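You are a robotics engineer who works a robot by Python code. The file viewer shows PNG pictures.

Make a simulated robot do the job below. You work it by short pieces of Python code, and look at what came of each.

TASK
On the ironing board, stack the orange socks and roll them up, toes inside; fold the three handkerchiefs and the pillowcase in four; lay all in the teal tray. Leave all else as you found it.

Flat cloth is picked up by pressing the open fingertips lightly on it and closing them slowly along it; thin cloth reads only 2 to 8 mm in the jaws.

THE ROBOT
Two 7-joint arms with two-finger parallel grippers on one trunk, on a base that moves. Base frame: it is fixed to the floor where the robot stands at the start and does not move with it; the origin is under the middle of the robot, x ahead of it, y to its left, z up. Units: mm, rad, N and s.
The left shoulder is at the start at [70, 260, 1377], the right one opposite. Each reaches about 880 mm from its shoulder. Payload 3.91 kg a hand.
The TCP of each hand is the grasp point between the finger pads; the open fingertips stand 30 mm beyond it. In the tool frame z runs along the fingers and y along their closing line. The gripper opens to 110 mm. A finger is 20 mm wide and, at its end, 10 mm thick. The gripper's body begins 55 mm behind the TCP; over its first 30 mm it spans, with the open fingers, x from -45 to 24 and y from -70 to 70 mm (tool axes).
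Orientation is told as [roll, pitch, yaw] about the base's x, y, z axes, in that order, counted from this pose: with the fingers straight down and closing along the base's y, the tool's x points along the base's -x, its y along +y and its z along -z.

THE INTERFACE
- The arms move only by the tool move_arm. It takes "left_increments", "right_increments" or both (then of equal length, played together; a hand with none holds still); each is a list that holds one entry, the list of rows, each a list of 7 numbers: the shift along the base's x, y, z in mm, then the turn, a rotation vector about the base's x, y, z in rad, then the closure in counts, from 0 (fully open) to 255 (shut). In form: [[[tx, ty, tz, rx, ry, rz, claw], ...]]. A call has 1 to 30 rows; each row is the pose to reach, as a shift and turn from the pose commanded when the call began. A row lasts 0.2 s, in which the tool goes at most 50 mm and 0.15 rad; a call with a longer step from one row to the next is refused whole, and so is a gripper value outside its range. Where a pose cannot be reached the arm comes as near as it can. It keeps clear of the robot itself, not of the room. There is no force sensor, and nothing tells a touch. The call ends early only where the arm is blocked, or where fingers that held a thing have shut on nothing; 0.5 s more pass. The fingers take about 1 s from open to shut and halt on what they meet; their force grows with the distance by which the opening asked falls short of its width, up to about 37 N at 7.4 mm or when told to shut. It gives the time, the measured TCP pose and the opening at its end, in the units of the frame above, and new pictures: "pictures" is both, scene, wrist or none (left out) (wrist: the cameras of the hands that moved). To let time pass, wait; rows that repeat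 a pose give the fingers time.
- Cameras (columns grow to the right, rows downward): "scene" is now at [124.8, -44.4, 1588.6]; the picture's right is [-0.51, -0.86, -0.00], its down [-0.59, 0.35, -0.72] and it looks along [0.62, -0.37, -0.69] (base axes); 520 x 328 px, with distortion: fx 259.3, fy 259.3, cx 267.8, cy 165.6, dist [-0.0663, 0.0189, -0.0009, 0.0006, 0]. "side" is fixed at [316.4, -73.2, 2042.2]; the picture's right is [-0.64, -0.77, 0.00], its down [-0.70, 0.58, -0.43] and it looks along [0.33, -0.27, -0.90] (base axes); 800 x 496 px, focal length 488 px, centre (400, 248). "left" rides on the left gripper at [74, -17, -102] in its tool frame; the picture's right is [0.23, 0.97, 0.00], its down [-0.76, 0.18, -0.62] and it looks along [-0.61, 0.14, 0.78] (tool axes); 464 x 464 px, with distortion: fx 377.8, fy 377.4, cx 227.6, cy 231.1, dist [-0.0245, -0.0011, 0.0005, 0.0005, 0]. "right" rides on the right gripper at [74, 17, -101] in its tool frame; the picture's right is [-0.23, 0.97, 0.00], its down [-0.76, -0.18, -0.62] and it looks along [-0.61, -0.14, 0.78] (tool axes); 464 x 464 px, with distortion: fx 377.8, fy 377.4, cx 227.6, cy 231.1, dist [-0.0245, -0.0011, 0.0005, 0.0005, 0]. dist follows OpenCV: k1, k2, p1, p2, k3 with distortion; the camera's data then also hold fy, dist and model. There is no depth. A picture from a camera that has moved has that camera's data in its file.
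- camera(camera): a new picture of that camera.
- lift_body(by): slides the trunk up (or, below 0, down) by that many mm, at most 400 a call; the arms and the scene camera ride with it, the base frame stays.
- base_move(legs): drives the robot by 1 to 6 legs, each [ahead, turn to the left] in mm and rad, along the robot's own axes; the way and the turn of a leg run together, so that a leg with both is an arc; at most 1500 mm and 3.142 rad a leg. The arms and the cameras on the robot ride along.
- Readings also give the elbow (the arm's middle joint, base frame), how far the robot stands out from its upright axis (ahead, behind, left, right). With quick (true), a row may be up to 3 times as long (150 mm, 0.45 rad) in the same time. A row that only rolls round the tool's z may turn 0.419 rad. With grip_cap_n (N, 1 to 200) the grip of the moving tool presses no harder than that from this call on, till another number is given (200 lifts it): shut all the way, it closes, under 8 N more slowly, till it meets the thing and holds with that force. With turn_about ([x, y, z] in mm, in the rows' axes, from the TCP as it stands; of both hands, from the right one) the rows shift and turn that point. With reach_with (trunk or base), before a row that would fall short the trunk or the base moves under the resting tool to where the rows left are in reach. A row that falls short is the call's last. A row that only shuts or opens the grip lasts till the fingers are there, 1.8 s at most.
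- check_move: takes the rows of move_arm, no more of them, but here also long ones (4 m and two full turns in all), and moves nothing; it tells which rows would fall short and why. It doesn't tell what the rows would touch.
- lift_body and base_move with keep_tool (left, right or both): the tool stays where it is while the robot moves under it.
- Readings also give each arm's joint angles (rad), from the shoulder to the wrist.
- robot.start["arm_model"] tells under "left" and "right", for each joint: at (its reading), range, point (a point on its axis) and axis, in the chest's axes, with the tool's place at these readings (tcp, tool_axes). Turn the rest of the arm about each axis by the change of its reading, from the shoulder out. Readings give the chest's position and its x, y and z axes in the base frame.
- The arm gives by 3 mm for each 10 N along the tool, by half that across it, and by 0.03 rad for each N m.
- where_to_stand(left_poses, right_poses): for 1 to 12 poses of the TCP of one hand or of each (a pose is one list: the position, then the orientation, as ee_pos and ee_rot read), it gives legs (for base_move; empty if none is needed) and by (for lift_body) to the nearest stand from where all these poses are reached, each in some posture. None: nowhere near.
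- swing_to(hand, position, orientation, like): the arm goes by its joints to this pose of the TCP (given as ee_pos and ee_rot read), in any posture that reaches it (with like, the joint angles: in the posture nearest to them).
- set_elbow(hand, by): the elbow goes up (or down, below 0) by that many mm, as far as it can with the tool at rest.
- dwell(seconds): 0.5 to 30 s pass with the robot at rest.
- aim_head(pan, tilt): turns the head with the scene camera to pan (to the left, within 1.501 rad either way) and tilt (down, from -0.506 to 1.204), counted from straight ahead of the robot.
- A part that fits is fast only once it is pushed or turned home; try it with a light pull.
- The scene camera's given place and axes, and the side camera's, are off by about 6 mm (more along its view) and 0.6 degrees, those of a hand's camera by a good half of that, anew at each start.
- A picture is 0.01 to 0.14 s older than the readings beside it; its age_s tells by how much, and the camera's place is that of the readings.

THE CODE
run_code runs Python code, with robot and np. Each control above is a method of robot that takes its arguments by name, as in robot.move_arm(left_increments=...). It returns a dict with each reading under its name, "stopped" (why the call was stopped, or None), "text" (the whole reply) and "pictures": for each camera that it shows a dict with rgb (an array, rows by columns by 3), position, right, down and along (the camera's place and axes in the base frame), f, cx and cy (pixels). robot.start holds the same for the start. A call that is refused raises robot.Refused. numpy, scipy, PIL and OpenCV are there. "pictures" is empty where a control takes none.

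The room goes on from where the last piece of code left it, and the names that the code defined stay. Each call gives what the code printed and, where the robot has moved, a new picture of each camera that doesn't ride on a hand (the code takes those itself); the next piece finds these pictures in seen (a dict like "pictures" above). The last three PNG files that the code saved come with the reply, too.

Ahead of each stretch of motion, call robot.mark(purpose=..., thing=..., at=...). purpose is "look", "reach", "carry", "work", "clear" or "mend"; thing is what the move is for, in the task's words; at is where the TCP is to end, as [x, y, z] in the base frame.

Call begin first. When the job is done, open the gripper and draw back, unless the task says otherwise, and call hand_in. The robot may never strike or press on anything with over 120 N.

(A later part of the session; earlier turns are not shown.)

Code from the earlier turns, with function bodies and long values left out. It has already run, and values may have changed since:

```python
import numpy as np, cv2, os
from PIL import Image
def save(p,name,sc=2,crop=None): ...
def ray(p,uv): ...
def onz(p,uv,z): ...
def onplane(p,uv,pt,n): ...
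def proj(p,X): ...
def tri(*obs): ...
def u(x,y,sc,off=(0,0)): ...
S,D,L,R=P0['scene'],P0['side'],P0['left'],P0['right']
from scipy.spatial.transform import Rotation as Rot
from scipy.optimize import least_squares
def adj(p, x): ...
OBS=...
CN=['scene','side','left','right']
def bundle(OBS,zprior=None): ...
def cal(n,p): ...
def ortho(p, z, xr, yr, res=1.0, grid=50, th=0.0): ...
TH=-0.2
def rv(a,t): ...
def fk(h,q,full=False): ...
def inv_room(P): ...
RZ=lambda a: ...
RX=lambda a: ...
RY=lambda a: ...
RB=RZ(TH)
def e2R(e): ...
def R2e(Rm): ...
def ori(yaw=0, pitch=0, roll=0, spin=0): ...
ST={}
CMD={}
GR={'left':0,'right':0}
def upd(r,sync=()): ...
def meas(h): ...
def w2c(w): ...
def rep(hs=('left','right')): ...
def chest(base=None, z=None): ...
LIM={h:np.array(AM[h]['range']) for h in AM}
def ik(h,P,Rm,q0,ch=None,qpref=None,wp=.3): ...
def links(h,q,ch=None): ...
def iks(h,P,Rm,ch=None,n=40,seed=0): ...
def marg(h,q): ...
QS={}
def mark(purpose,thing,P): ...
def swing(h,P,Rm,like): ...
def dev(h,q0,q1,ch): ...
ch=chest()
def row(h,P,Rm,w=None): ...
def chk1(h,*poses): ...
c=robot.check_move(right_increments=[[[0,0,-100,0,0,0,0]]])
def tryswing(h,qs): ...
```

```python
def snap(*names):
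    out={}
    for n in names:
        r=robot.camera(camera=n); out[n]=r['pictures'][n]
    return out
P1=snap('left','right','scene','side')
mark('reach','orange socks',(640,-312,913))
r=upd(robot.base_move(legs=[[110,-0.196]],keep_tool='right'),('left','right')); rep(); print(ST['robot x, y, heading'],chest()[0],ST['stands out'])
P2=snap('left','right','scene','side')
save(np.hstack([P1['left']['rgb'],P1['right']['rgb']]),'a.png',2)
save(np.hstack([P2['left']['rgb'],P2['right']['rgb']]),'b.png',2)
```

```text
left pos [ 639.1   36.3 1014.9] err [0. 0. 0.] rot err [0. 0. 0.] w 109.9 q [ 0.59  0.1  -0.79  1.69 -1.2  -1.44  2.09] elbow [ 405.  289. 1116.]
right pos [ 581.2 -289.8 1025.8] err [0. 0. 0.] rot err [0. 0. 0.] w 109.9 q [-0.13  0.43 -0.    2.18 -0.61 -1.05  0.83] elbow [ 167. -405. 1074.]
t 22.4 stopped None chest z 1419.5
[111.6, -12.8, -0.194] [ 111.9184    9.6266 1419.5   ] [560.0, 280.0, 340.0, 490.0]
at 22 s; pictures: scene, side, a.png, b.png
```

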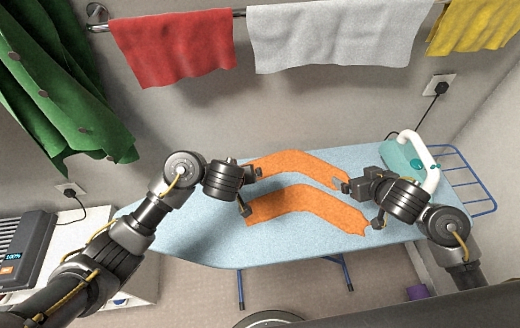

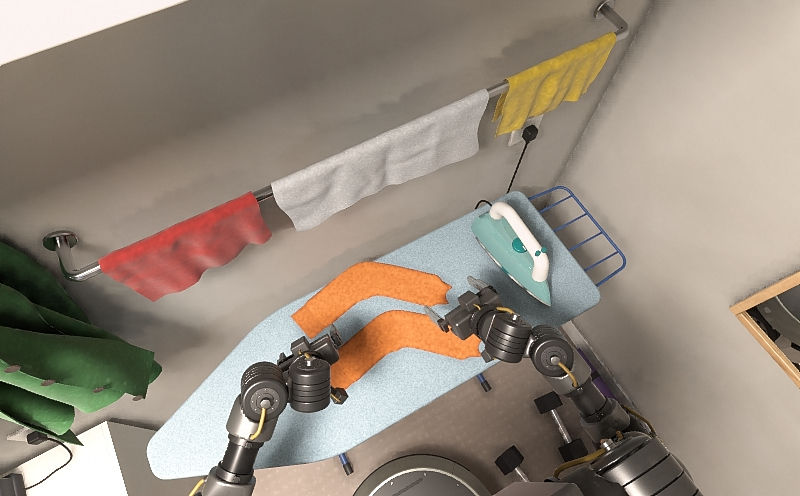

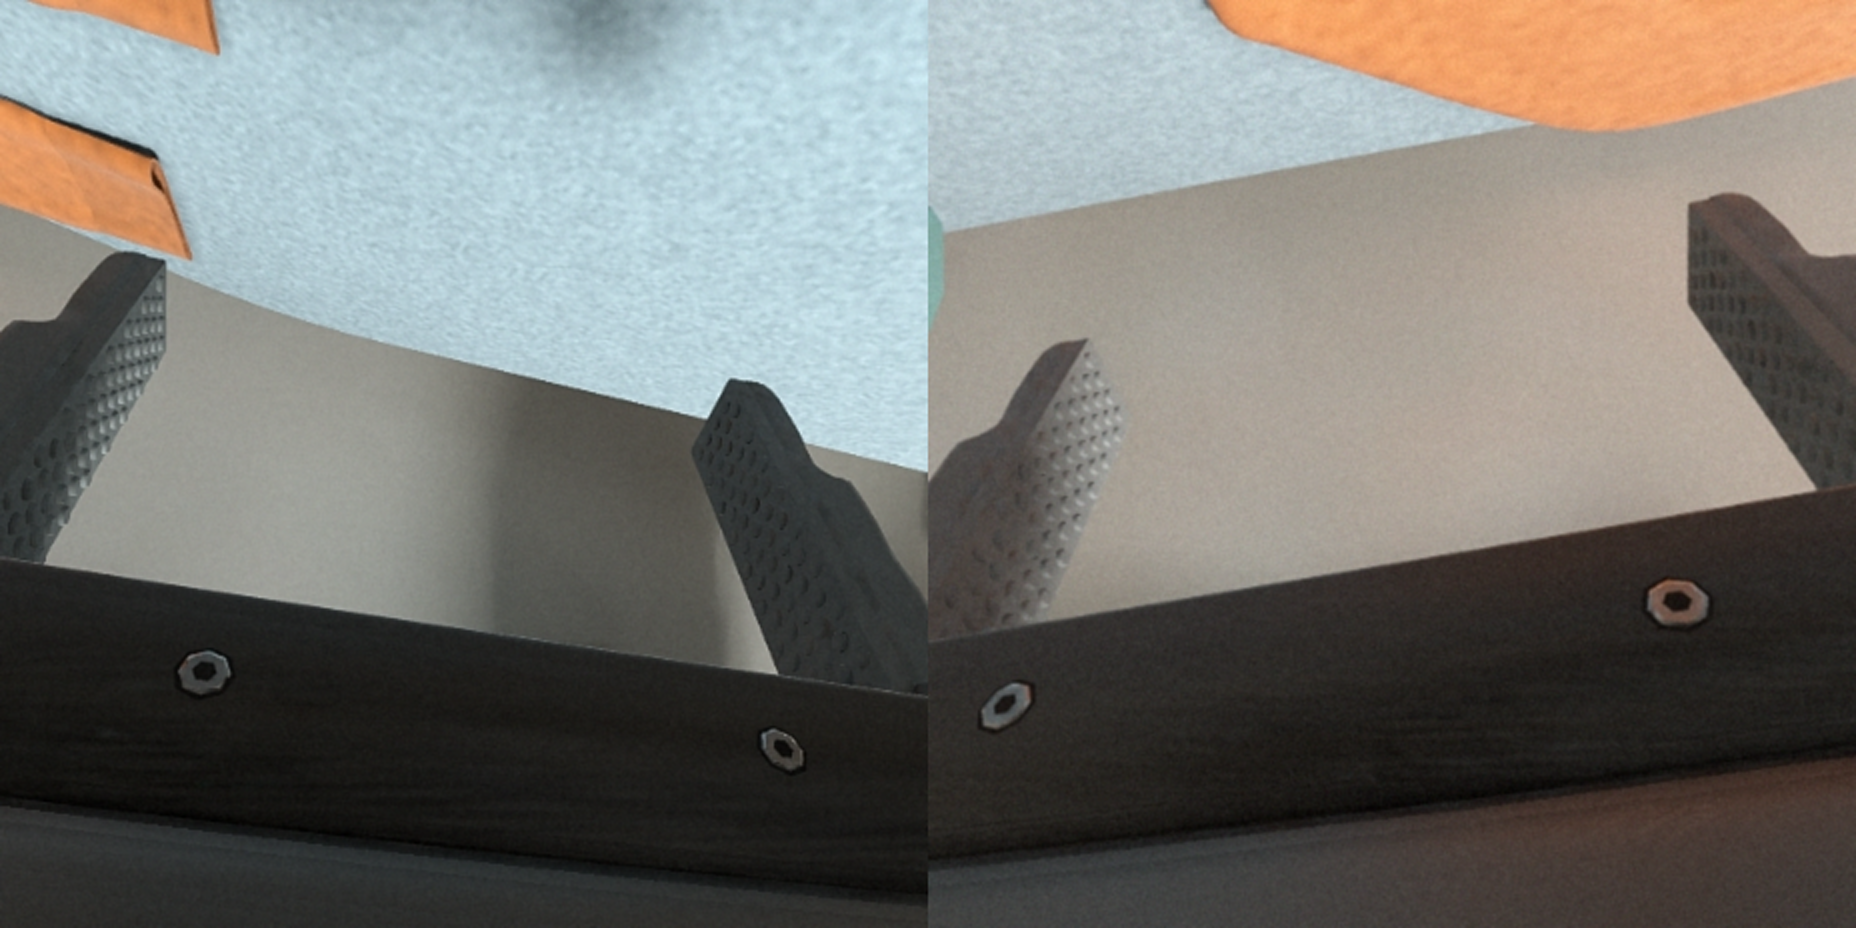

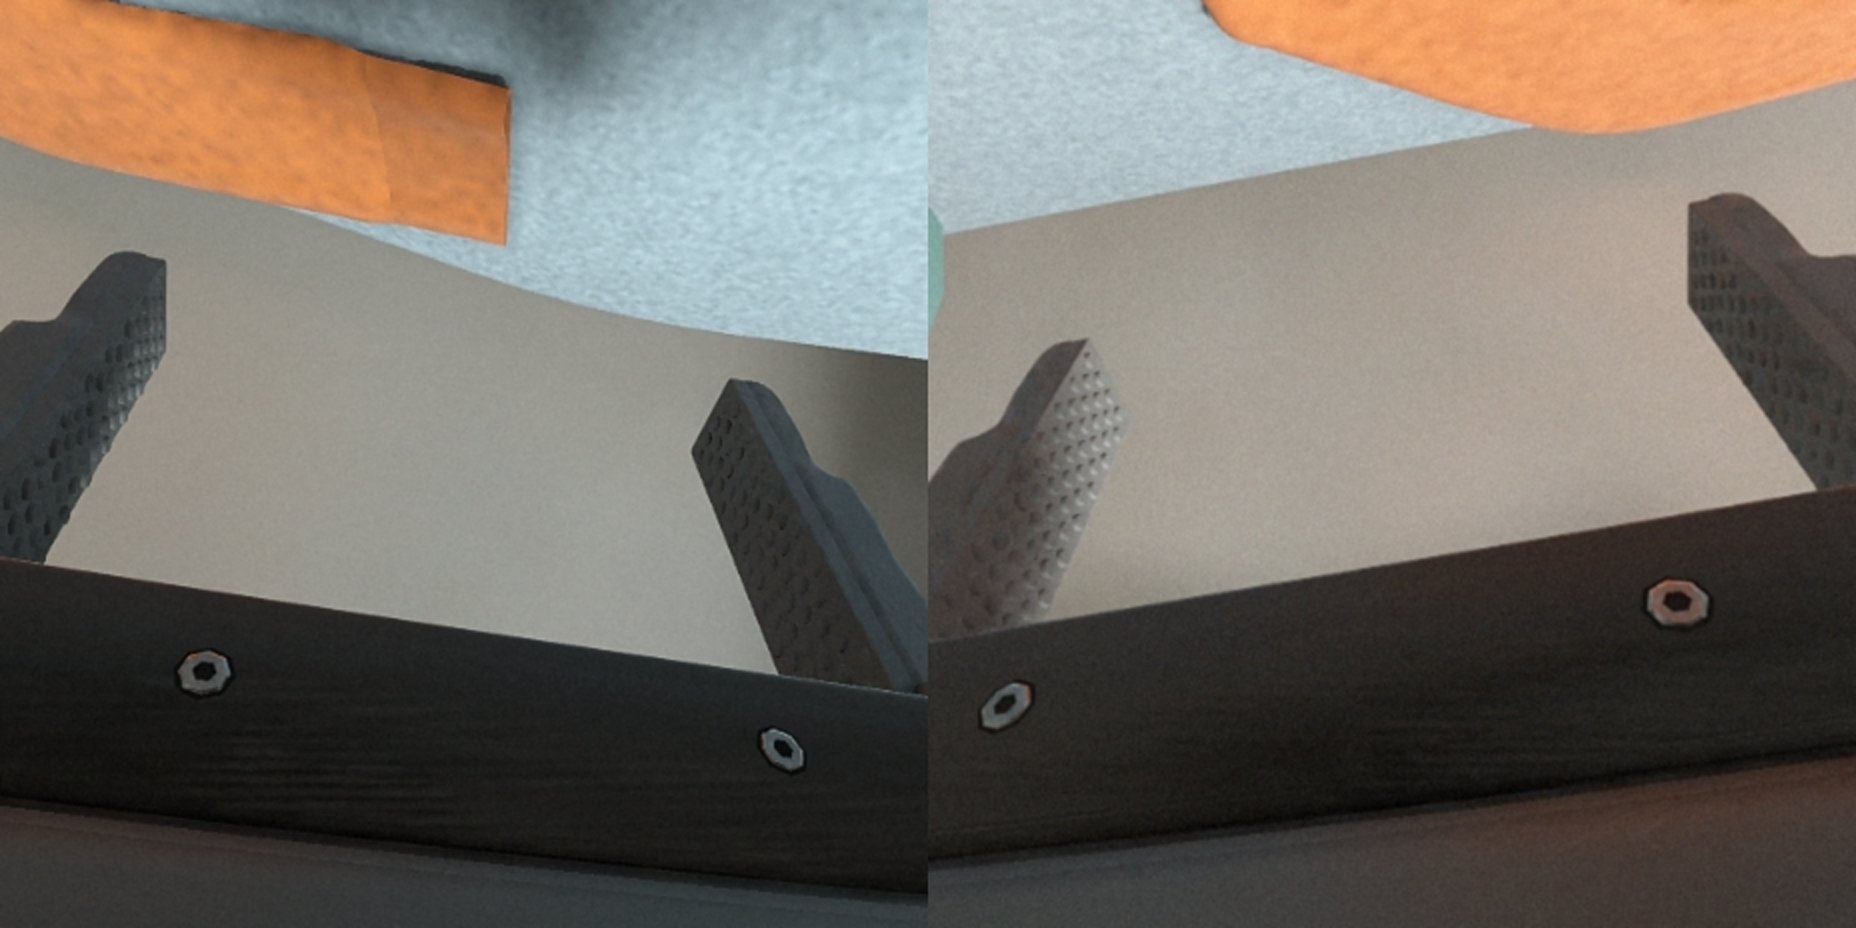

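```python
from scipy.interpolate import PchipInterpolator
from scipy.spatial.transform import Slerp
WD={'left':110.,'right':110.}
def plan(wps,v=40,wv=.125,ease=False):
    # wps: hand -> list of (P,R,w[,nrows]); None keeps the former value. Returns hand -> list of (P,R,w) rows
    K=max(len(x) for x in wps.values()); full={}; ns=np.ones(K,int)
    for h,x in wps.items():
        cur=[CMD[h][0],CMD[h][1],WD[h]]; seq=[tuple(cur)]
        for k in range(K):
            w=x[k] if k<len(x) else (None,None,None)
            w=tuple(w)+(None,)*(4-len(w))
            new=[cur[i] if w[i] is None else (np.array(w[i],float) if i<2 else float(w[i])) for i in range(3)]
            n=max(np.linalg.norm(new[0]-cur[0])/v,np.linalg.norm(Rot.from_matrix(new[1]@cur[1].T).as_rotvec())/wv,w[3] or 1)
            ns[k]=max(ns[k],int(np.ceil(n-1e-6))); cur=new; seq.append(tuple(cur))
        full[h]=seq
    while True:
        T=np.r_[0,np.cumsum(ns)]; ts=np.arange(1,T[-1]+1); out={}; bad=None
        for h,seq in full.items():
            Ps=np.array([s[0] for s in seq]); 
            Pi=PchipInterpolator(T,Ps)(ts) if K>1 else Ps[0]+(Ps[1]-Ps[0])*(ts/T[-1])[:,None]
            Ri=Slerp(T,Rot.from_matrix([s[1] for s in seq]))(ts).as_matrix(); Wi=np.interp(ts,T,[s[2] for s in seq])
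            out[h]=list(zip(Pi,Ri,Wi))
            st=np.linalg.norm(np.diff(np.vstack([Ps[0],Pi]),axis=0),axis=1)
            if st.max()>48.5: bad=np.searchsorted(T,ts[st.argmax()])-1
        if bad is None: return out
        ns[bad]+=1
def check(pl):
    n=len(next(iter(pl.values()))); idx=np.unique(np.linspace(0,n-1,min(n,30)).round().astype(int))
    return robot.check_move(**{h+'_increments':[[row(h,*x[i]) for i in idx]] for h,x in pl.items()})['text']
def run(pl,pics=None,**kw):
    n=len(next(iter(pl.values()))); k=int(np.ceil(n/30)); cuts=np.linspace(0,n,k+1).round().astype(int)
    for a,b in zip(cuts[:-1],cuts[1:]):
        args={h+'_increments':[[row(h,*p) for p in x[a:b]]] for h,x in pl.items()}
        if pics and b==n: args['pictures']=pics
        r=robot.move_arm(**args,**kw); upd(r)
        for h,x in pl.items(): CMD[h]=(x[b-1][0].copy(),x[b-1][1].copy()); WD[h]=x[b-1][2]; GR[h]=w2c(WD[h])
        extra=[l for l in r['text'].split('\n') if l.split(':')[0] not in KNOWN]
        if extra: print('NOTE',extra)
        if r['stopped'] or 'short' in r['text']:
            print('STOPPED',r['stopped']); rep(tuple(pl)); 
            for h in pl: CMD[h]=meas(h)
            raise RuntimeError('move stopped')
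    return r
KNOWN=set(robot.start.keys())
def go(pics=None,v=40,wv=.125,dry=False,kw={},**wps):
    pl=plan(wps,v,wv); t=check(pl)
    if dry or t!='every row is in reach':
        print(len(next(iter(pl.values()))),'rows:',t)
        if dry: return pl
        raise RuntimeError('not in reach')
    r=run(pl,pics,**kw); rep(tuple(wps)); return r
mark('reach','orange socks',(728,20,913))
go(left=[((724,14,965),ori(.26),50)],right=[((645,-305,965),ori(-.75),50)],dry=True)
print(chk1('left',((724,14,965),ori(.26)),((724,14,910),ori(.26)),((690,14,975),ori(.26)),((574,14,915),ori(.26))))
print(chk1('right',((645,-305,965),ori(-.75)),((645,-305,910),ori(-.75)),((610,-305,975),ori(-.75)),((495,-305,915),ori(-.75))))
```

```text
10 rows: every row is in reach
every row is in reach
right hand would fall short: row 3, 4 (row 3: joint 5, 7 at its end (1 is at the shoulder); short by 14.0 mm and 0.0 rad; another posture of the arm reaches the last pose; with reach_with the robot looks for a place from which the rows are in reach)
at 22 s; pictures: scene, side
```

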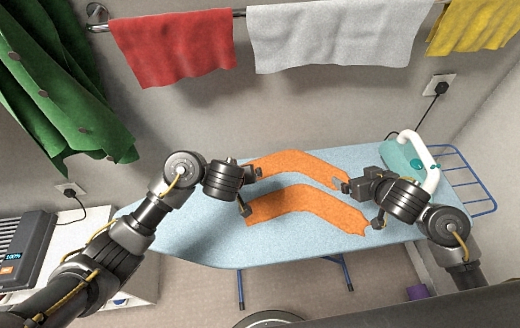

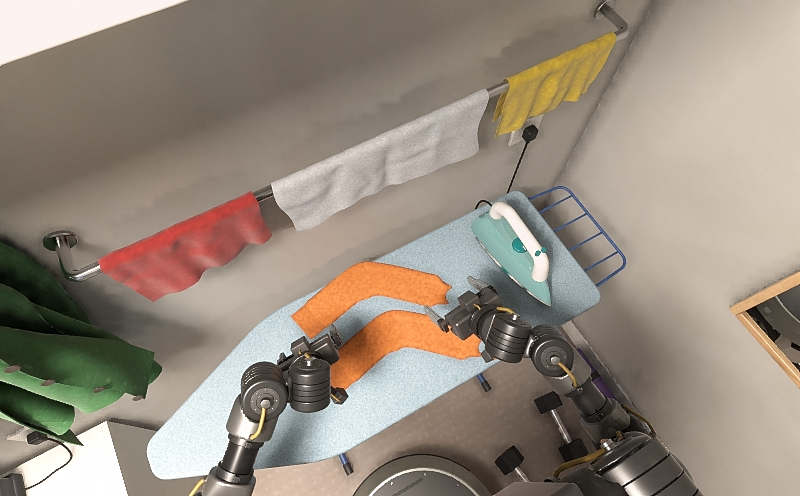

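```python
r=go(left=[((715,14,965),ori(.26),50)],right=[((640,-305,965),ori(-.75,.15),50)])
P3=snap('left','right','scene','side')
save(np.hstack([P3['left']['rgb'],P3['right']['rgb']]),'a.png',2)
```

```text
9 rows: right hand would fall short: row 9 (row 9: joint 5, 7 at its end (1 is at the shoulder); short by 3.0 mm and 0.07 rad; another posture of the arm reaches the last pose; with reach_with the robot looks for a place from which the rows are in reach)
Traceback (most recent call last):
  File "code22", line 2, in <module>
    r=go(left=[((715,14,965),ori(.26),50)],right=[((640,-305,965),ori(-.75,.15),50)])
  File "code21", line 51, in go
    raise RuntimeError('not in reach')
RuntimeError: not in reach
at 22 s; pictures: scene, side
```

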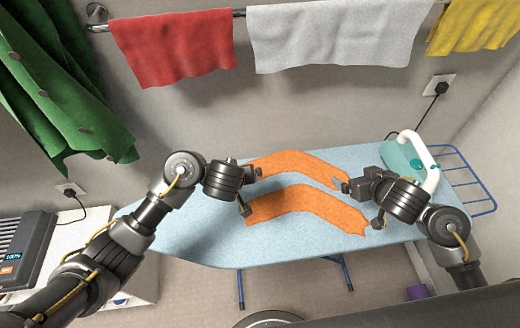

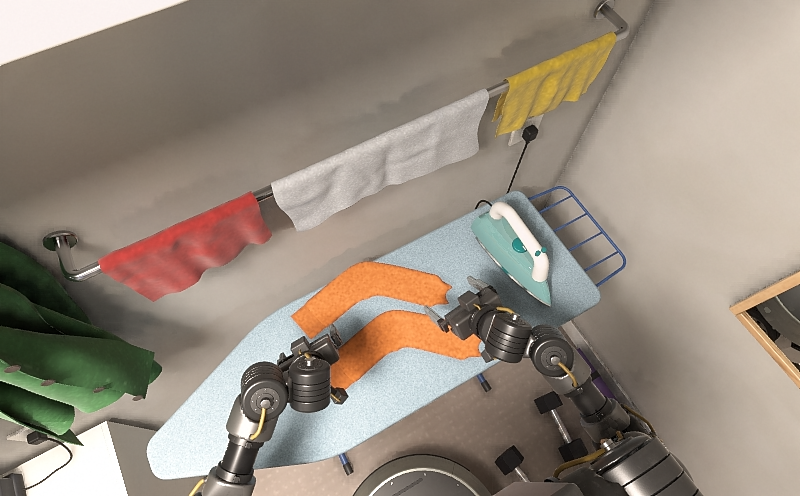

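```python
def selfmotion(h,P,Rm,ch=None,zs=range(1050,1450,40)):
    c,A=chest() if ch is None else ch
    Pt=A.T@(np.array(P,float)-c);Rt=A.T@Rm; lo,hi=LIM[h].T; out=[]
    for z in zs:
        best=None
        for q0 in ([.4,.5,-.5,1.5,-.8,-1.,1.2],[.8,.9,-1.2,1.5,-1,-.5,2],[.3,0,0,1.6,0,-1.8,0.4]):
            def f(q):
                p,a,pts,_=fk(h,q,True)
                return np.r_[(p-Pt),300*Rot.from_matrix(a@Rt.T).as_rotvec(),pts[3][2]+c[2]-z]
            o=least_squares(f,q0,bounds=(lo,hi))
            if o.cost<.5 and (best is None or marg(h,o.x)>marg(h,best)): best=o.x
        if best is not None: print('   ',z,best.round(2),round(marg(h,best),2),links(h,best,(c,A))[1].round(0))
for h,P,o in [('right',(645,-305,965),ori(-.75)),('right',(495,-305,913),ori(-.75)),('right',(600,-100,913),ori(.2)),('left',(574,14,913),ori(.26)),('left',(690,14,975),ori(.26))]:
    print(h,P); selfmotion(h,P,o)
```

```text
right (645, -305, 965)
    1090 [ 0.44 -0.1   0.5   1.5  -0.8  -1.97  1.1 ] 0.03 [ 370. -226. 1090.]
    1290 [ 1.14  0.66 -1.47  1.38 -1.34 -0.3   3.  ] 0.0 [ 476. -454. 1290.]
right (495, -305, 913)
    1050 [-0.02  0.24 -0.23  1.9   0.75 -1.91  0.27] 0.1 [ 206. -334. 1050.]
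right (600, -100, 913)
    1090 [ 0.37 -0.28  0.21  1.32 -1.36 -1.91  1.05] 0.1 [ 344. -151. 1090.]
    1210 [ 0.96  0.24 -1.35  1.29 -1.44 -0.58  2.33] 0.03 [ 495. -307. 1210.]
    1250 [ 1.11  0.24 -1.66  1.35 -1.27 -0.39  2.44] 0.2 [ 518. -308. 1250.]
    1290 [ 1.25  0.2  -1.94  1.39 -1.09 -0.24  2.57] 0.38 [ 537. -296. 1290.]
    1330 [ 1.38  0.13 -2.22  1.44 -0.88 -0.1   2.71] 0.29 [ 552. -273. 1330.]
    1370 [ 1.51  0.01 -2.53  1.48 -0.61  0.01  2.89] 0.04 [ 559. -232. 1370.]
left (574, 14, 913)
    1090 [ 0.41 -0.19 -0.86  1.28  1.02 -1.79  0.1 ] 0.21 [ 345.  178. 1090.]
    1210 [ 0.97 -0.02 -1.42  1.14 -1.44 -0.61  2.9 ] 0.03 [ 495.  233. 1210.]
left (690, 14, 975)
    1170 [ 0.73 -0.29 -0.17  0.87 -0.95 -1.69  1.52] 0.11 [ 444.  160. 1170.]
    1210 [ 0.88 -0.24 -0.32  0.64 -1.29 -1.47  1.93] 0.16 [ 481.  173. 1210.]
    1250 [ 1.03 -0.2  -0.71  0.52 -1.39 -1.06  2.19] 0.07 [ 507.  176. 1250.]
    1290 [ 1.19 -0.19 -1.37  0.55 -1.37 -0.42  2.49] 0.09 [ 523.  170. 1290.]
    1330 [ 1.36 -0.2  -1.99  0.75 -1.16  0.12  2.85] 0.15 [ 535.  168. 1330.]
at 22 s; pictures: none, as the robot has not moved
```

```python
for yaw in (-.75,-.5,-.3):
  for pit in (.25,.4,.55):
    o=ori(yaw,pit)
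    pl=plan(dict(right=[((635,-300,965),o,50),((640,-300,910),o),((610,-300,975),o),((550,-300,975),o),((490,-300,915),o),((480,-300,965),o)]))
    print(yaw,pit,check(pl)[:150])
for pit in (0,.25,.4,.55):
    o=ori(.26,pit)
    pl=plan(dict(left=[((715,14,965),o,50),((724,14,910),o),((690,14,975),o),((630,14,975),o),((574,14,915),o),((560,30,965),o)]))
    print('L',pit,check(pl)[:150])
```

```text
-0.75 0.25 right hand would fall short: row 7, 8, 9, 12, 13, 14, 15, 16, 17, 18, 19, 20 (row 7: joint 5, 7 at its end (1 is at the shoulder); short by 4.0 mm and
-0.75 0.4 every row is in reach
-0.75 0.55 every row is in reach
-0.5 0.25 right hand would fall short: row 12, 13, 14, 15, 16, 17, 18 (row 12: joint 5, 7 at its end (1 is at the shoulder); short by 16.0 mm and 0.0 rad; anoth
-0.5 0.4 every row is in reach
-0.5 0.55 every row is in reach
-0.3 0.25 right hand would fall short: row 17 (row 17: joint 5, 7 at its end (1 is at the shoulder); short by 13.0 mm and 0.0 rad; another posture of the arm re
-0.3 0.4 right hand would fall short: row 16 (row 16: joint 5, 7 at its end (1 is at the shoulder); short by 14.0 mm and 0.017 rad; another posture of the arm 
-0.3 0.55 every row is in reach
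L 0 left hand would fall short: row 12, 13, 14, 15, 16, 17 (row 12: the arm would meet the robot's body; short by 30.0 mm and 0.0 rad; another posture of 
L 0.25 every row is in reach
L 0.4 every row is in reach
L 0.55 every row is in reach
at 22 s; pictures: scene, side
```

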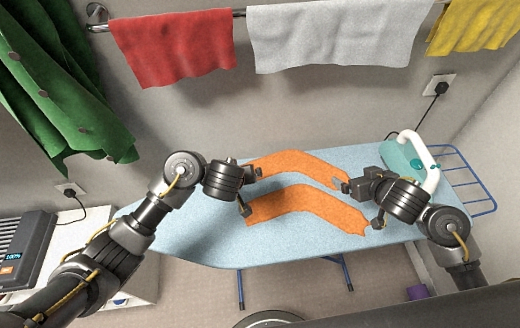

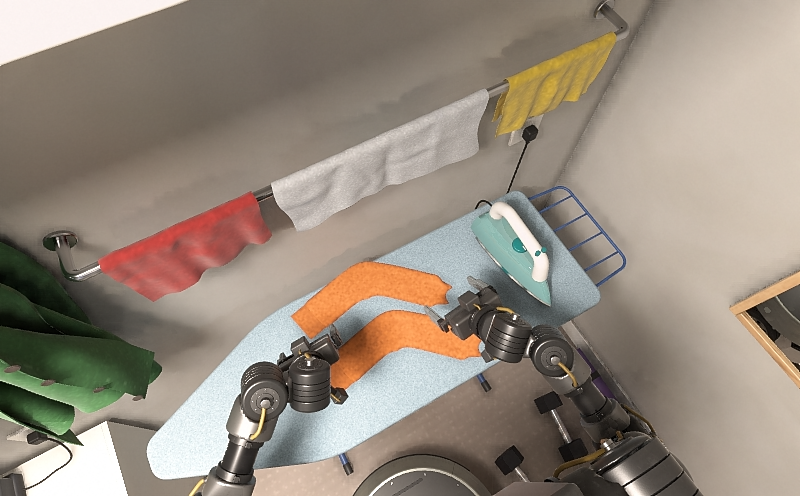

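```python
def tcp(tip,Rm): return np.array(tip,float)-30*Rm[:,2]
def tip(h): p,Rm=meas(h); return p+30*Rm[:,2]
OL,OR=ori(.26,.28),ori(-.75,.4)
r=go(left=[(tcp((712,12,935),OL),OL,50)],right=[(tcp((640,-295,935),OR),OR,50)])
P3=snap('left','right','scene','side')
save(np.hstack([P3['left']['rgb'],P3['right']['rgb']]),'a.png',2)
```

```text
NOTE ["left joints allow a turn about the tool's z of: [6.283, -2.443]", "right joints allow a turn about the tool's z of: [2.793, -4.887]"]
left pos [704.4   9.8 963.3] err [ 0.4 -0.  -0.5] rot err [-0.003  0.003 -0.002] w 50.0 q [ 0.79 -0.15 -0.66  0.93 -1.03 -1.39  1.91] elbow [ 458.  198. 1175.]
right pos [ 631.8 -286.6  962.7] err [0.4 0.4 0.1] rot err [-0.001 -0.003 -0.   ] w 50.0 q [ 0.23  0.29 -0.34  1.77 -0.03 -1.7   1.1 ] elbow [ 294. -347. 1071.]
t 24.5 stopped None chest z 1419.1
at 25 s; pictures: scene, side, a.png
```

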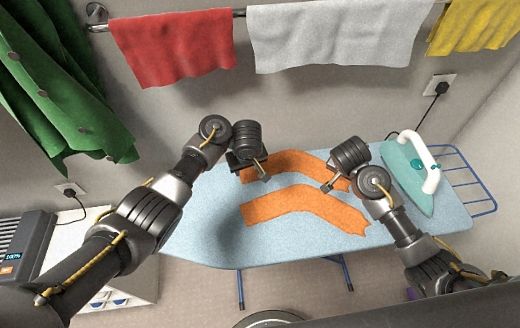

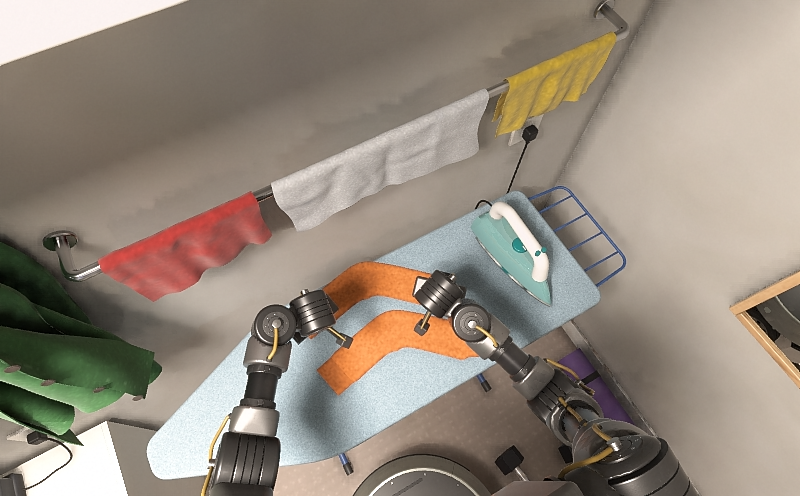

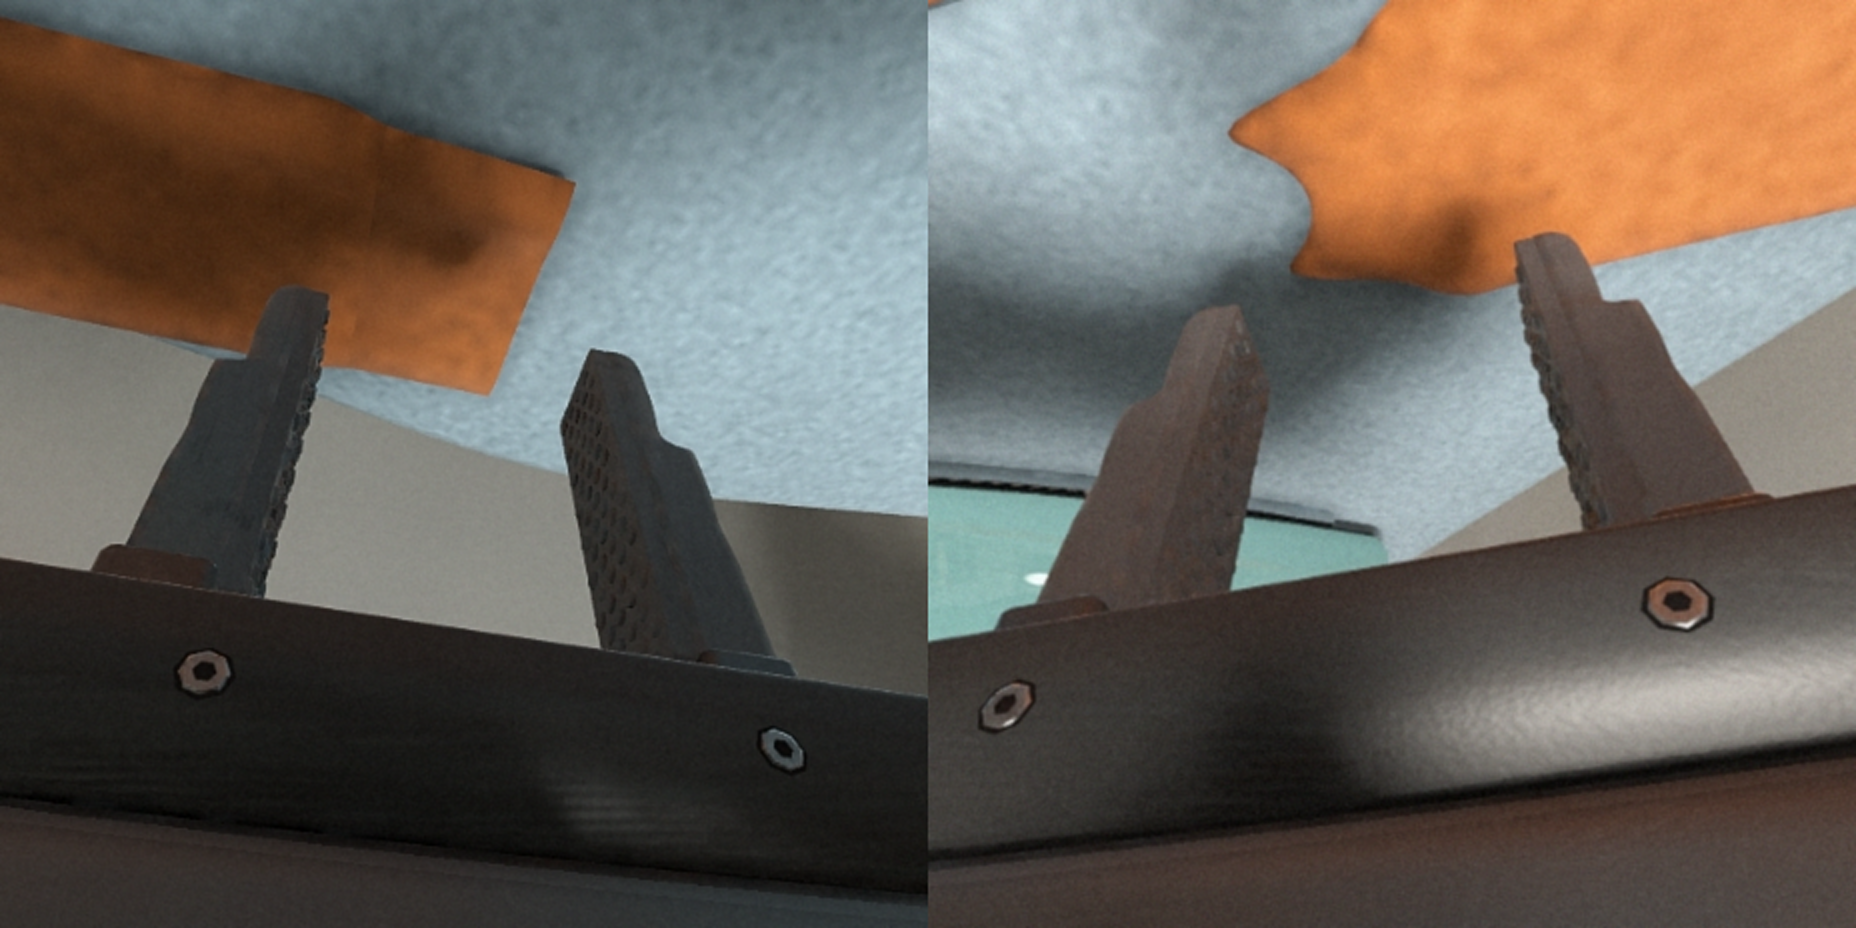

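```python
KNOWN|={"left joints allow a turn about the tool's z of","right joints allow a turn about the tool's z of"}
OBS[0][1].extend([('left',P1['left'],u(192,260,2)),('left',P2['left'],u(506,245,2)),('left',P3['left'],u(491,395,2))])
OBS[1][1].extend([('left',P1['left'],u(156,152,2)),('left',P2['left'],u(511,88,2)),('left',P3['left'],u(575,183,2))])
OBS[2][1].extend([('left',P1['left'],u(219,55,2))])
OBS[4][1].extend([('right',P3['right'],u(362,269,2))])
OBS[5][1].extend([('right',P3['right'],u(301,133,2))])
def toolpt(h,x): 
    return np.array(ST[h+'_ee_pos'])+e2R(ST[h+'_ee_rot'])@np.array(x,float)
FIX=[('left',P3['left'],toolpt('left',x),u(*p,2)) for x,p in [((10,-55,30),(165,261)),((-10,-55,30),(165,353)),((10,55,30),(731,379)),((-10,55,30),(693,451)),((10,-25,30),(329,293)),((10,25,30),(591,349)),((-10,25,30),(562,428))]]
FIX+=[('right',P3['right'],toolpt('right',x),u(*p,2)) for x,p in [((10,-55,30),(160,339)),((-10,-55,30),(200,415)),((10,55,30),(761,203)),((-10,55,30),(761,302)),((10,-25,30),(310,306)),((10,25,30),(587,241)),((-10,-25,30),(340,380))]]
for n,p,X,uv in FIX: print(n,(proj(p,X)[0]-uv).round(1))
def bundle(OBS,FIX,zprior=None):
    X0=np.array([tri(*[(p,uv) for _,p,uv in o])[0] for _,o in OBS])
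    def res(v):
        c=v[:24].reshape(4,6); zb=v[24]; X=v[25:].reshape(-1,3); r=[]
        for i,n in enumerate(CN):
            k=1 if i<2 else .55
            r+=list(c[i,:3]/(np.array([4,4,6])*k))+list(c[i,3:]/(0.007*k))
        for (b,o),x in zip(OBS,X):
            if b: r.append((x[2]-zb)/2.0)
            for n,p,uv in o:
                d=np.linalg.norm(x-p['position']); sg=np.hypot(.7,.7*p['f']/d)
                r+=list((proj(adj(p,c[CN.index(n)]),x)[0]-uv)/sg)
        for n,p,x,uv in FIX: r+=list((proj(adj(p,c[CN.index(n)]),x)[0]-uv)/1.5)
        if zprior: r.append((zb-zprior)/1)
        return np.array(r)
    v0=np.r_[np.zeros(24),880,X0.ravel()]
    o=least_squares(res,v0,loss='soft_l1',x_scale=np.r_[np.tile([1,1,1,.002,.002,.002],4),np.ones(1+X0.size)])
    cov=np.linalg.inv(o.jac.T@o.jac)
    print('cost',o.cost,'n',len(o.fun),'zb',o.x[24],'+-',cov[24,24]**.5)
    return {n:o.x[6*i:6*i+6] for i,n in enumerate(CN)},o.x[24],o.x[25:].reshape(-1,3)
CAL,ZB,XS=bundle(OBS,FIX)
for n in CN: print(n,CAL[n])
for x in XS[:8]: print(inv_room(x).round(1))
for n,p,X,uv in FIX: print(n,(proj(cal(n,p),X)[0]-uv).round(1),end='; ')
Image.fromarray(np.vstack([ortho(cal('side',D),ZB,(400,850),(-500,200),.6,50,TH),ortho(cal('right',R),ZB,(400,850),(-500,200),.6,50,TH)])).save('a.png')
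```

```text
left [ 4.4 -9.1]
left [ 4.1 -7.9]
left [-0.4 -9. ]
left [-1.8 -6.4]
left [ 4. -8.]
left [-0.5 -9.1]
left [-1.7 -7.8]
right [10.1 13.9]
right [10.4 14.3]
right [-11.6  23.1]
right [-11.4  20.6]
right [ 5.2 15.4]
right [-6.5 21.1]
right [ 5.9 19. ]
cost 35.81370810771567 n 215 zb 882.0825596886311 +- 1.3755834112811656
scene [-0.2051 -0.8579  3.1348 -0.0006 -0.0151  0.0005]
side [0.3133 0.1072 3.2052 0.0008 0.0046 0.0022]
left [ 0.0806 -3.9196  1.4033 -0.0028  0.0022 -0.0009]
right [-0.551   4.8852 10.8471  0.0011  0.0034  0.0052]
[769.3  51.  882.2]
[694.9  30.7 881.4]
[620.8  48.9 881.7]
[544.7  28.3 882.3]
[ 647.7 -338.4  882.3]
[ 615.5 -308.1  882.8]
[ 498.1 -340.2  881.9]
[ 491.4 -524.8  885.8]
left [ 1.7 -0.7]; left [1.6 0.2]; left [-0.2 -0.6]; left [-1.9  1.5]; left [2.3 0.4]; left [-0.8 -0.7]; left [-2.3  0.2]; right [-0.7 -1.6]; right [2.  2.7]; right [-0.2 -0.6]; right [-0.9  2.5]; right [-0.4 -2.2]; right [-2.  -0.2]; right [2.  5.7];
at 25 s; pictures: a.png
```

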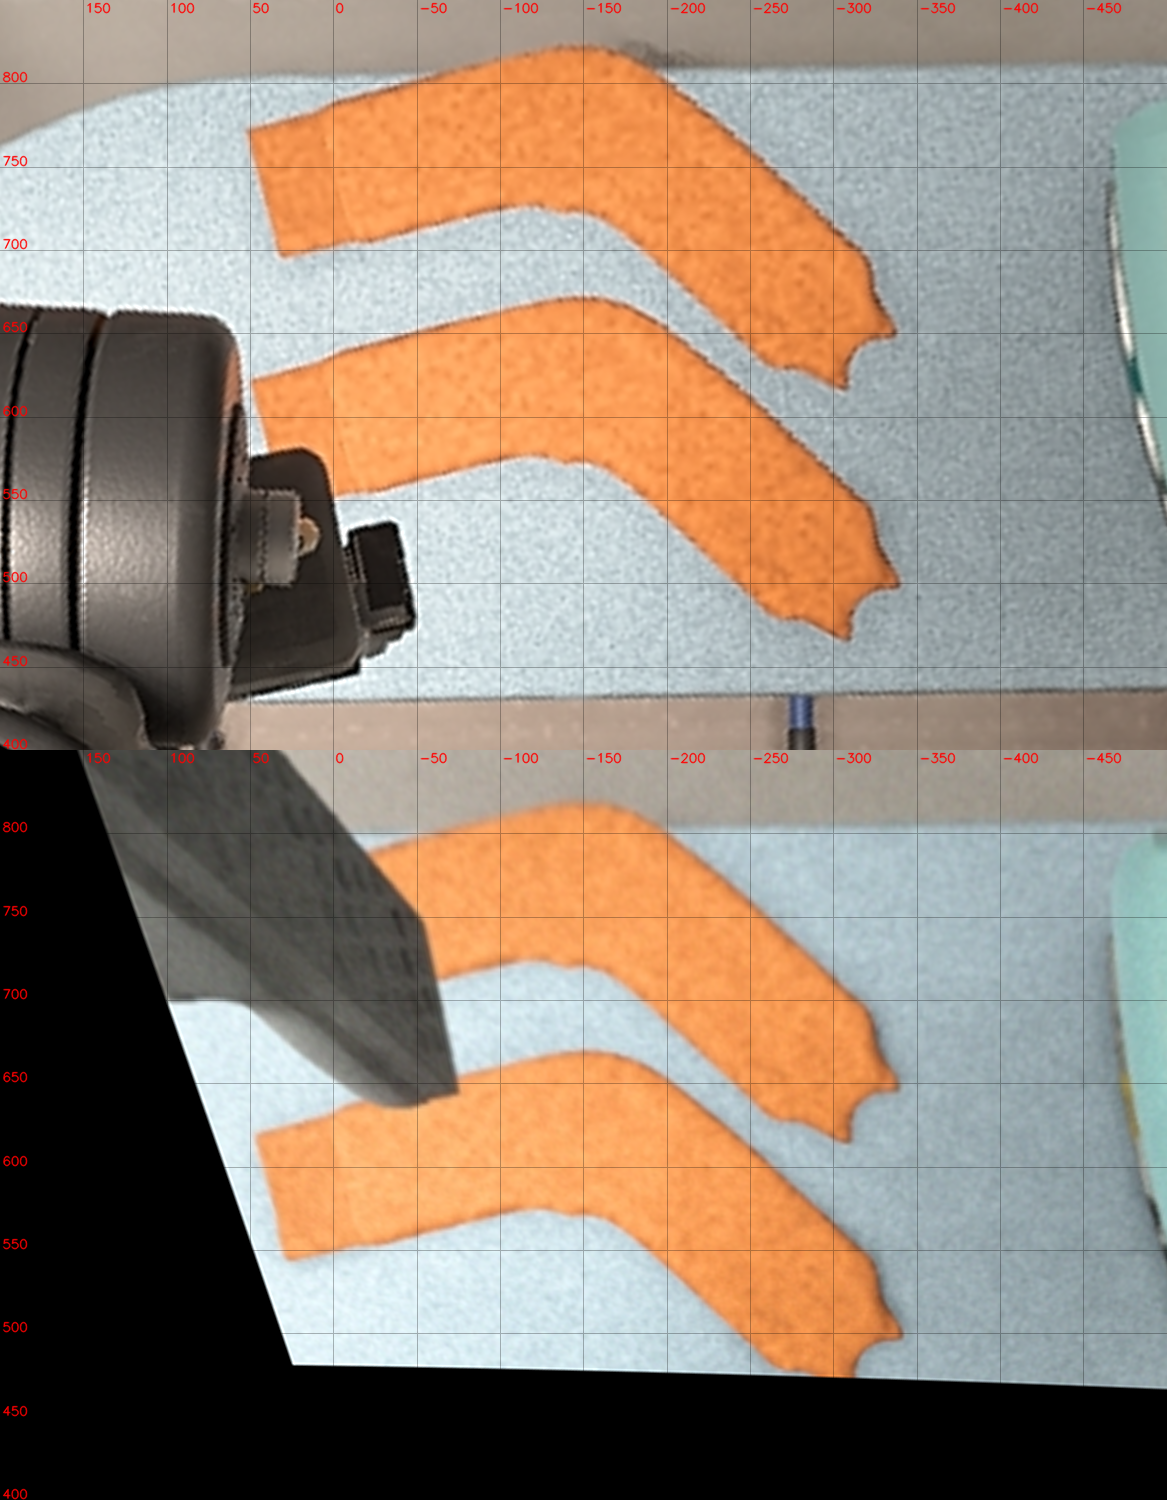

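```python
def low(Rm): return 10*abs(Rm[2,0])   # lowest fingertip corner below the tip's centre
def at(x,y,zlow,Rm): return tcp((x,y,zlow+low(Rm)),Rm)
mark('reach','orange socks',at(743,8,878,OL))
r=go(left=[(at(743,8,893,OL),OL,50,3),(at(743,8,878,OL),OL,50,4)],right=[(at(666,-288,893,OR),OR,50,3),(at(666,-288,878,OR),OR,50,4)],pics='wrist')
save(np.hstack([r['pictures']['left']['rgb'],r['pictures']['right']['rgb']]),'a.png',2)
```

```text
left pos [735.3   6.5 912.9] err [0.3 0.6 3.3] rot err [-0.002 -0.001 -0.002] w 50.0 q [ 0.89 -0.21 -0.87  0.56 -0.66 -1.08  1.67] elbow [ 474.  173. 1206.]
right pos [ 657.6 -279.7  913.1] err [0.1 0.3 3.6] rot err [-0.001 -0.006 -0.002] w 50.0 q [ 0.29  0.28 -0.41  1.54 -0.01 -1.53  1.14] elbow [ 313. -340. 1076.]
t 26.2 stopped None chest z 1419.4
at 26 s; pictures: scene, side, a.png
```

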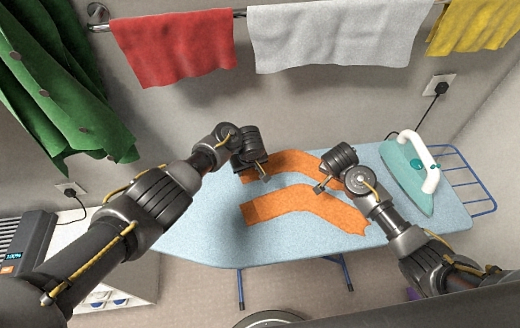

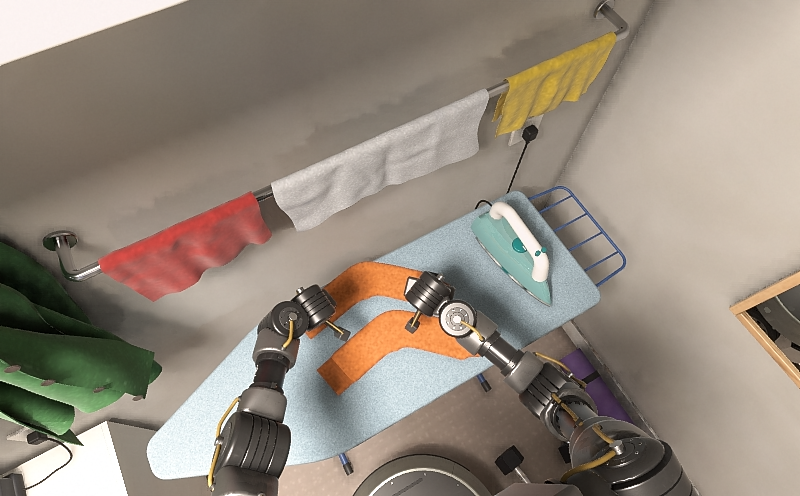

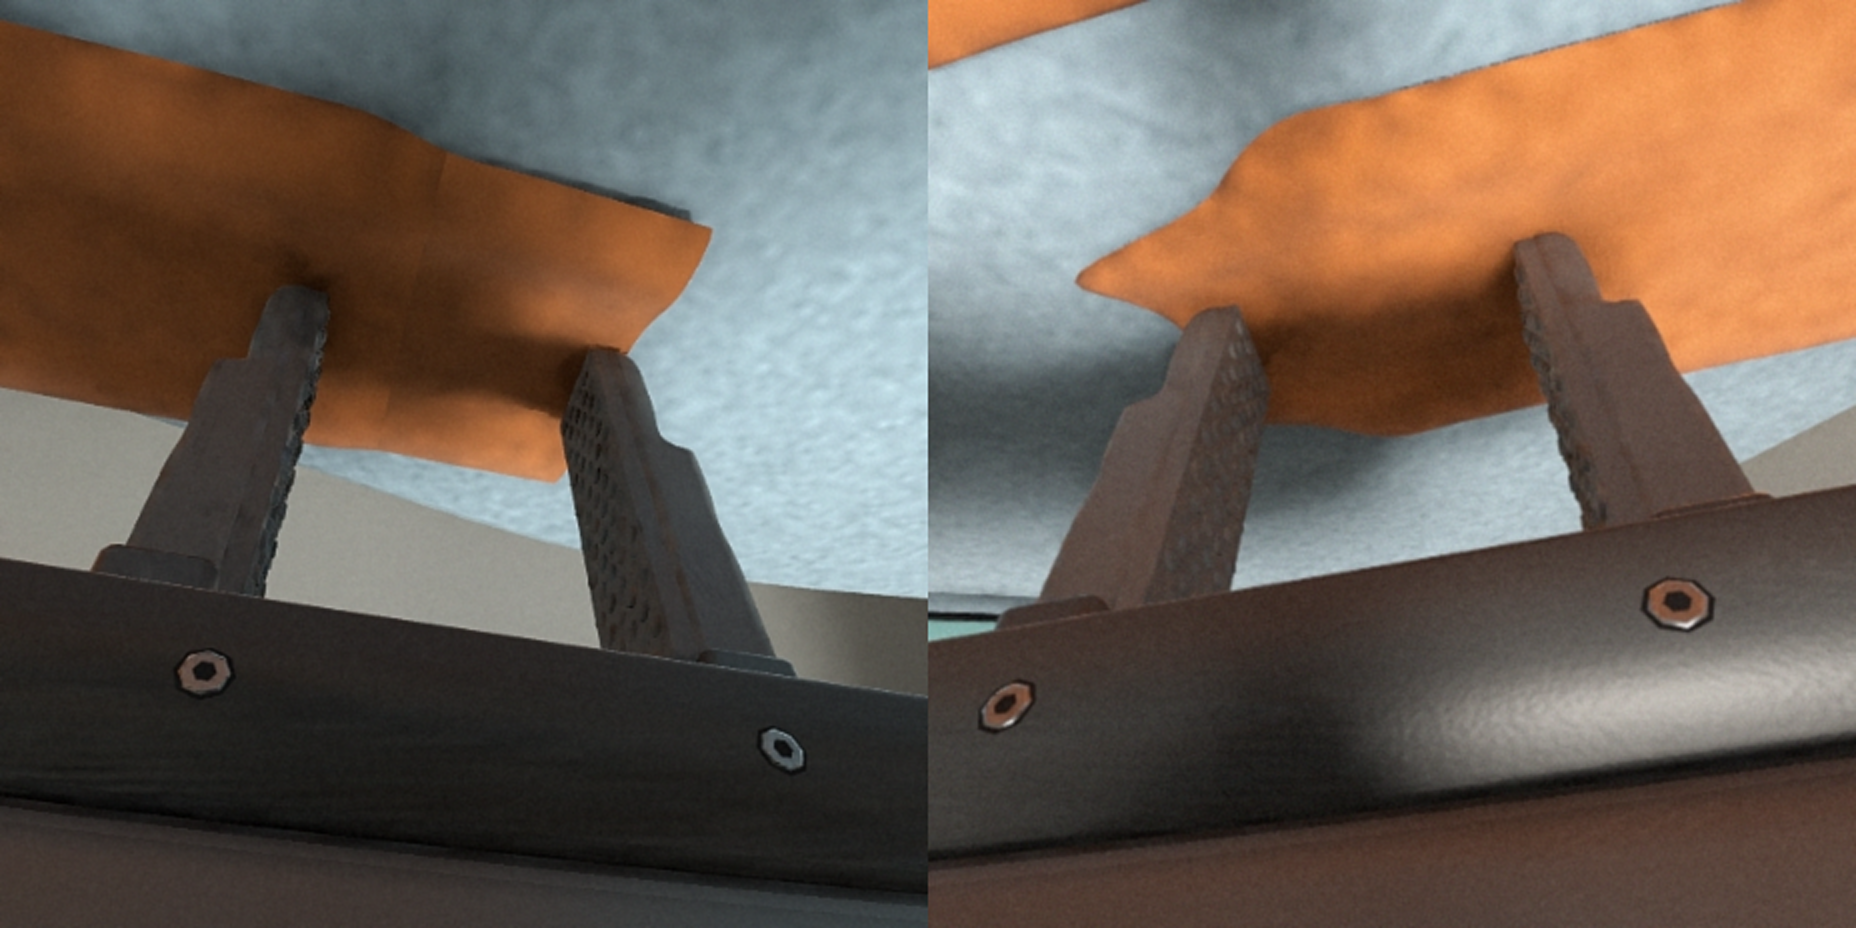

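```python
def pinch_rows(h,side,dz=0,wend=0,step=6.5,stop=14,hold=3):
    # close so that the finger on the tool's side*y stays where it is (side 0: both move)
    P,Rm=CMD[h]; w0=WD[h]; n=max(1,int(round((w0-stop)/step))); ws=list(np.linspace(w0,stop,n+1)[1:])+[wend]*hold; out=[]
    for w in ws: out.append((P+[0,0,dz]+side*Rm[:,1]*(w0-max(w,6))/2,Rm,w))
    return out
def wr(r,name='a.png',sc=2): save(np.hstack([r['pictures'][k]['rgb'] for k in ('left','right') if k in r['pictures']]),name,sc)
r=run({'left':pinch_rows('left',-1,1.5),'right':pinch_rows('right',1,1.5)},'wrist'); rep(); wr(r)
```

```text
left pos [740.7 -14.3 912.9] err [0.1 1.1 1.8] rot err [ 0.004 -0.002  0.   ] w 3.0 q [ 0.95 -0.31 -0.88  0.35 -0.56 -1.    1.58] elbow [ 476.  136. 1230.]
right pos [ 671.2 -264.4  913.4] err [-1.2 -0.5  2.4] rot err [-0.002  0.001 -0.002] w 4.1 q [ 0.34  0.25 -0.45  1.48  0.   -1.53  1.15] elbow [ 330. -329. 1080.]
t 28.2 stopped None chest z 1419.4
at 28 s; pictures: scene, side, a.png
```

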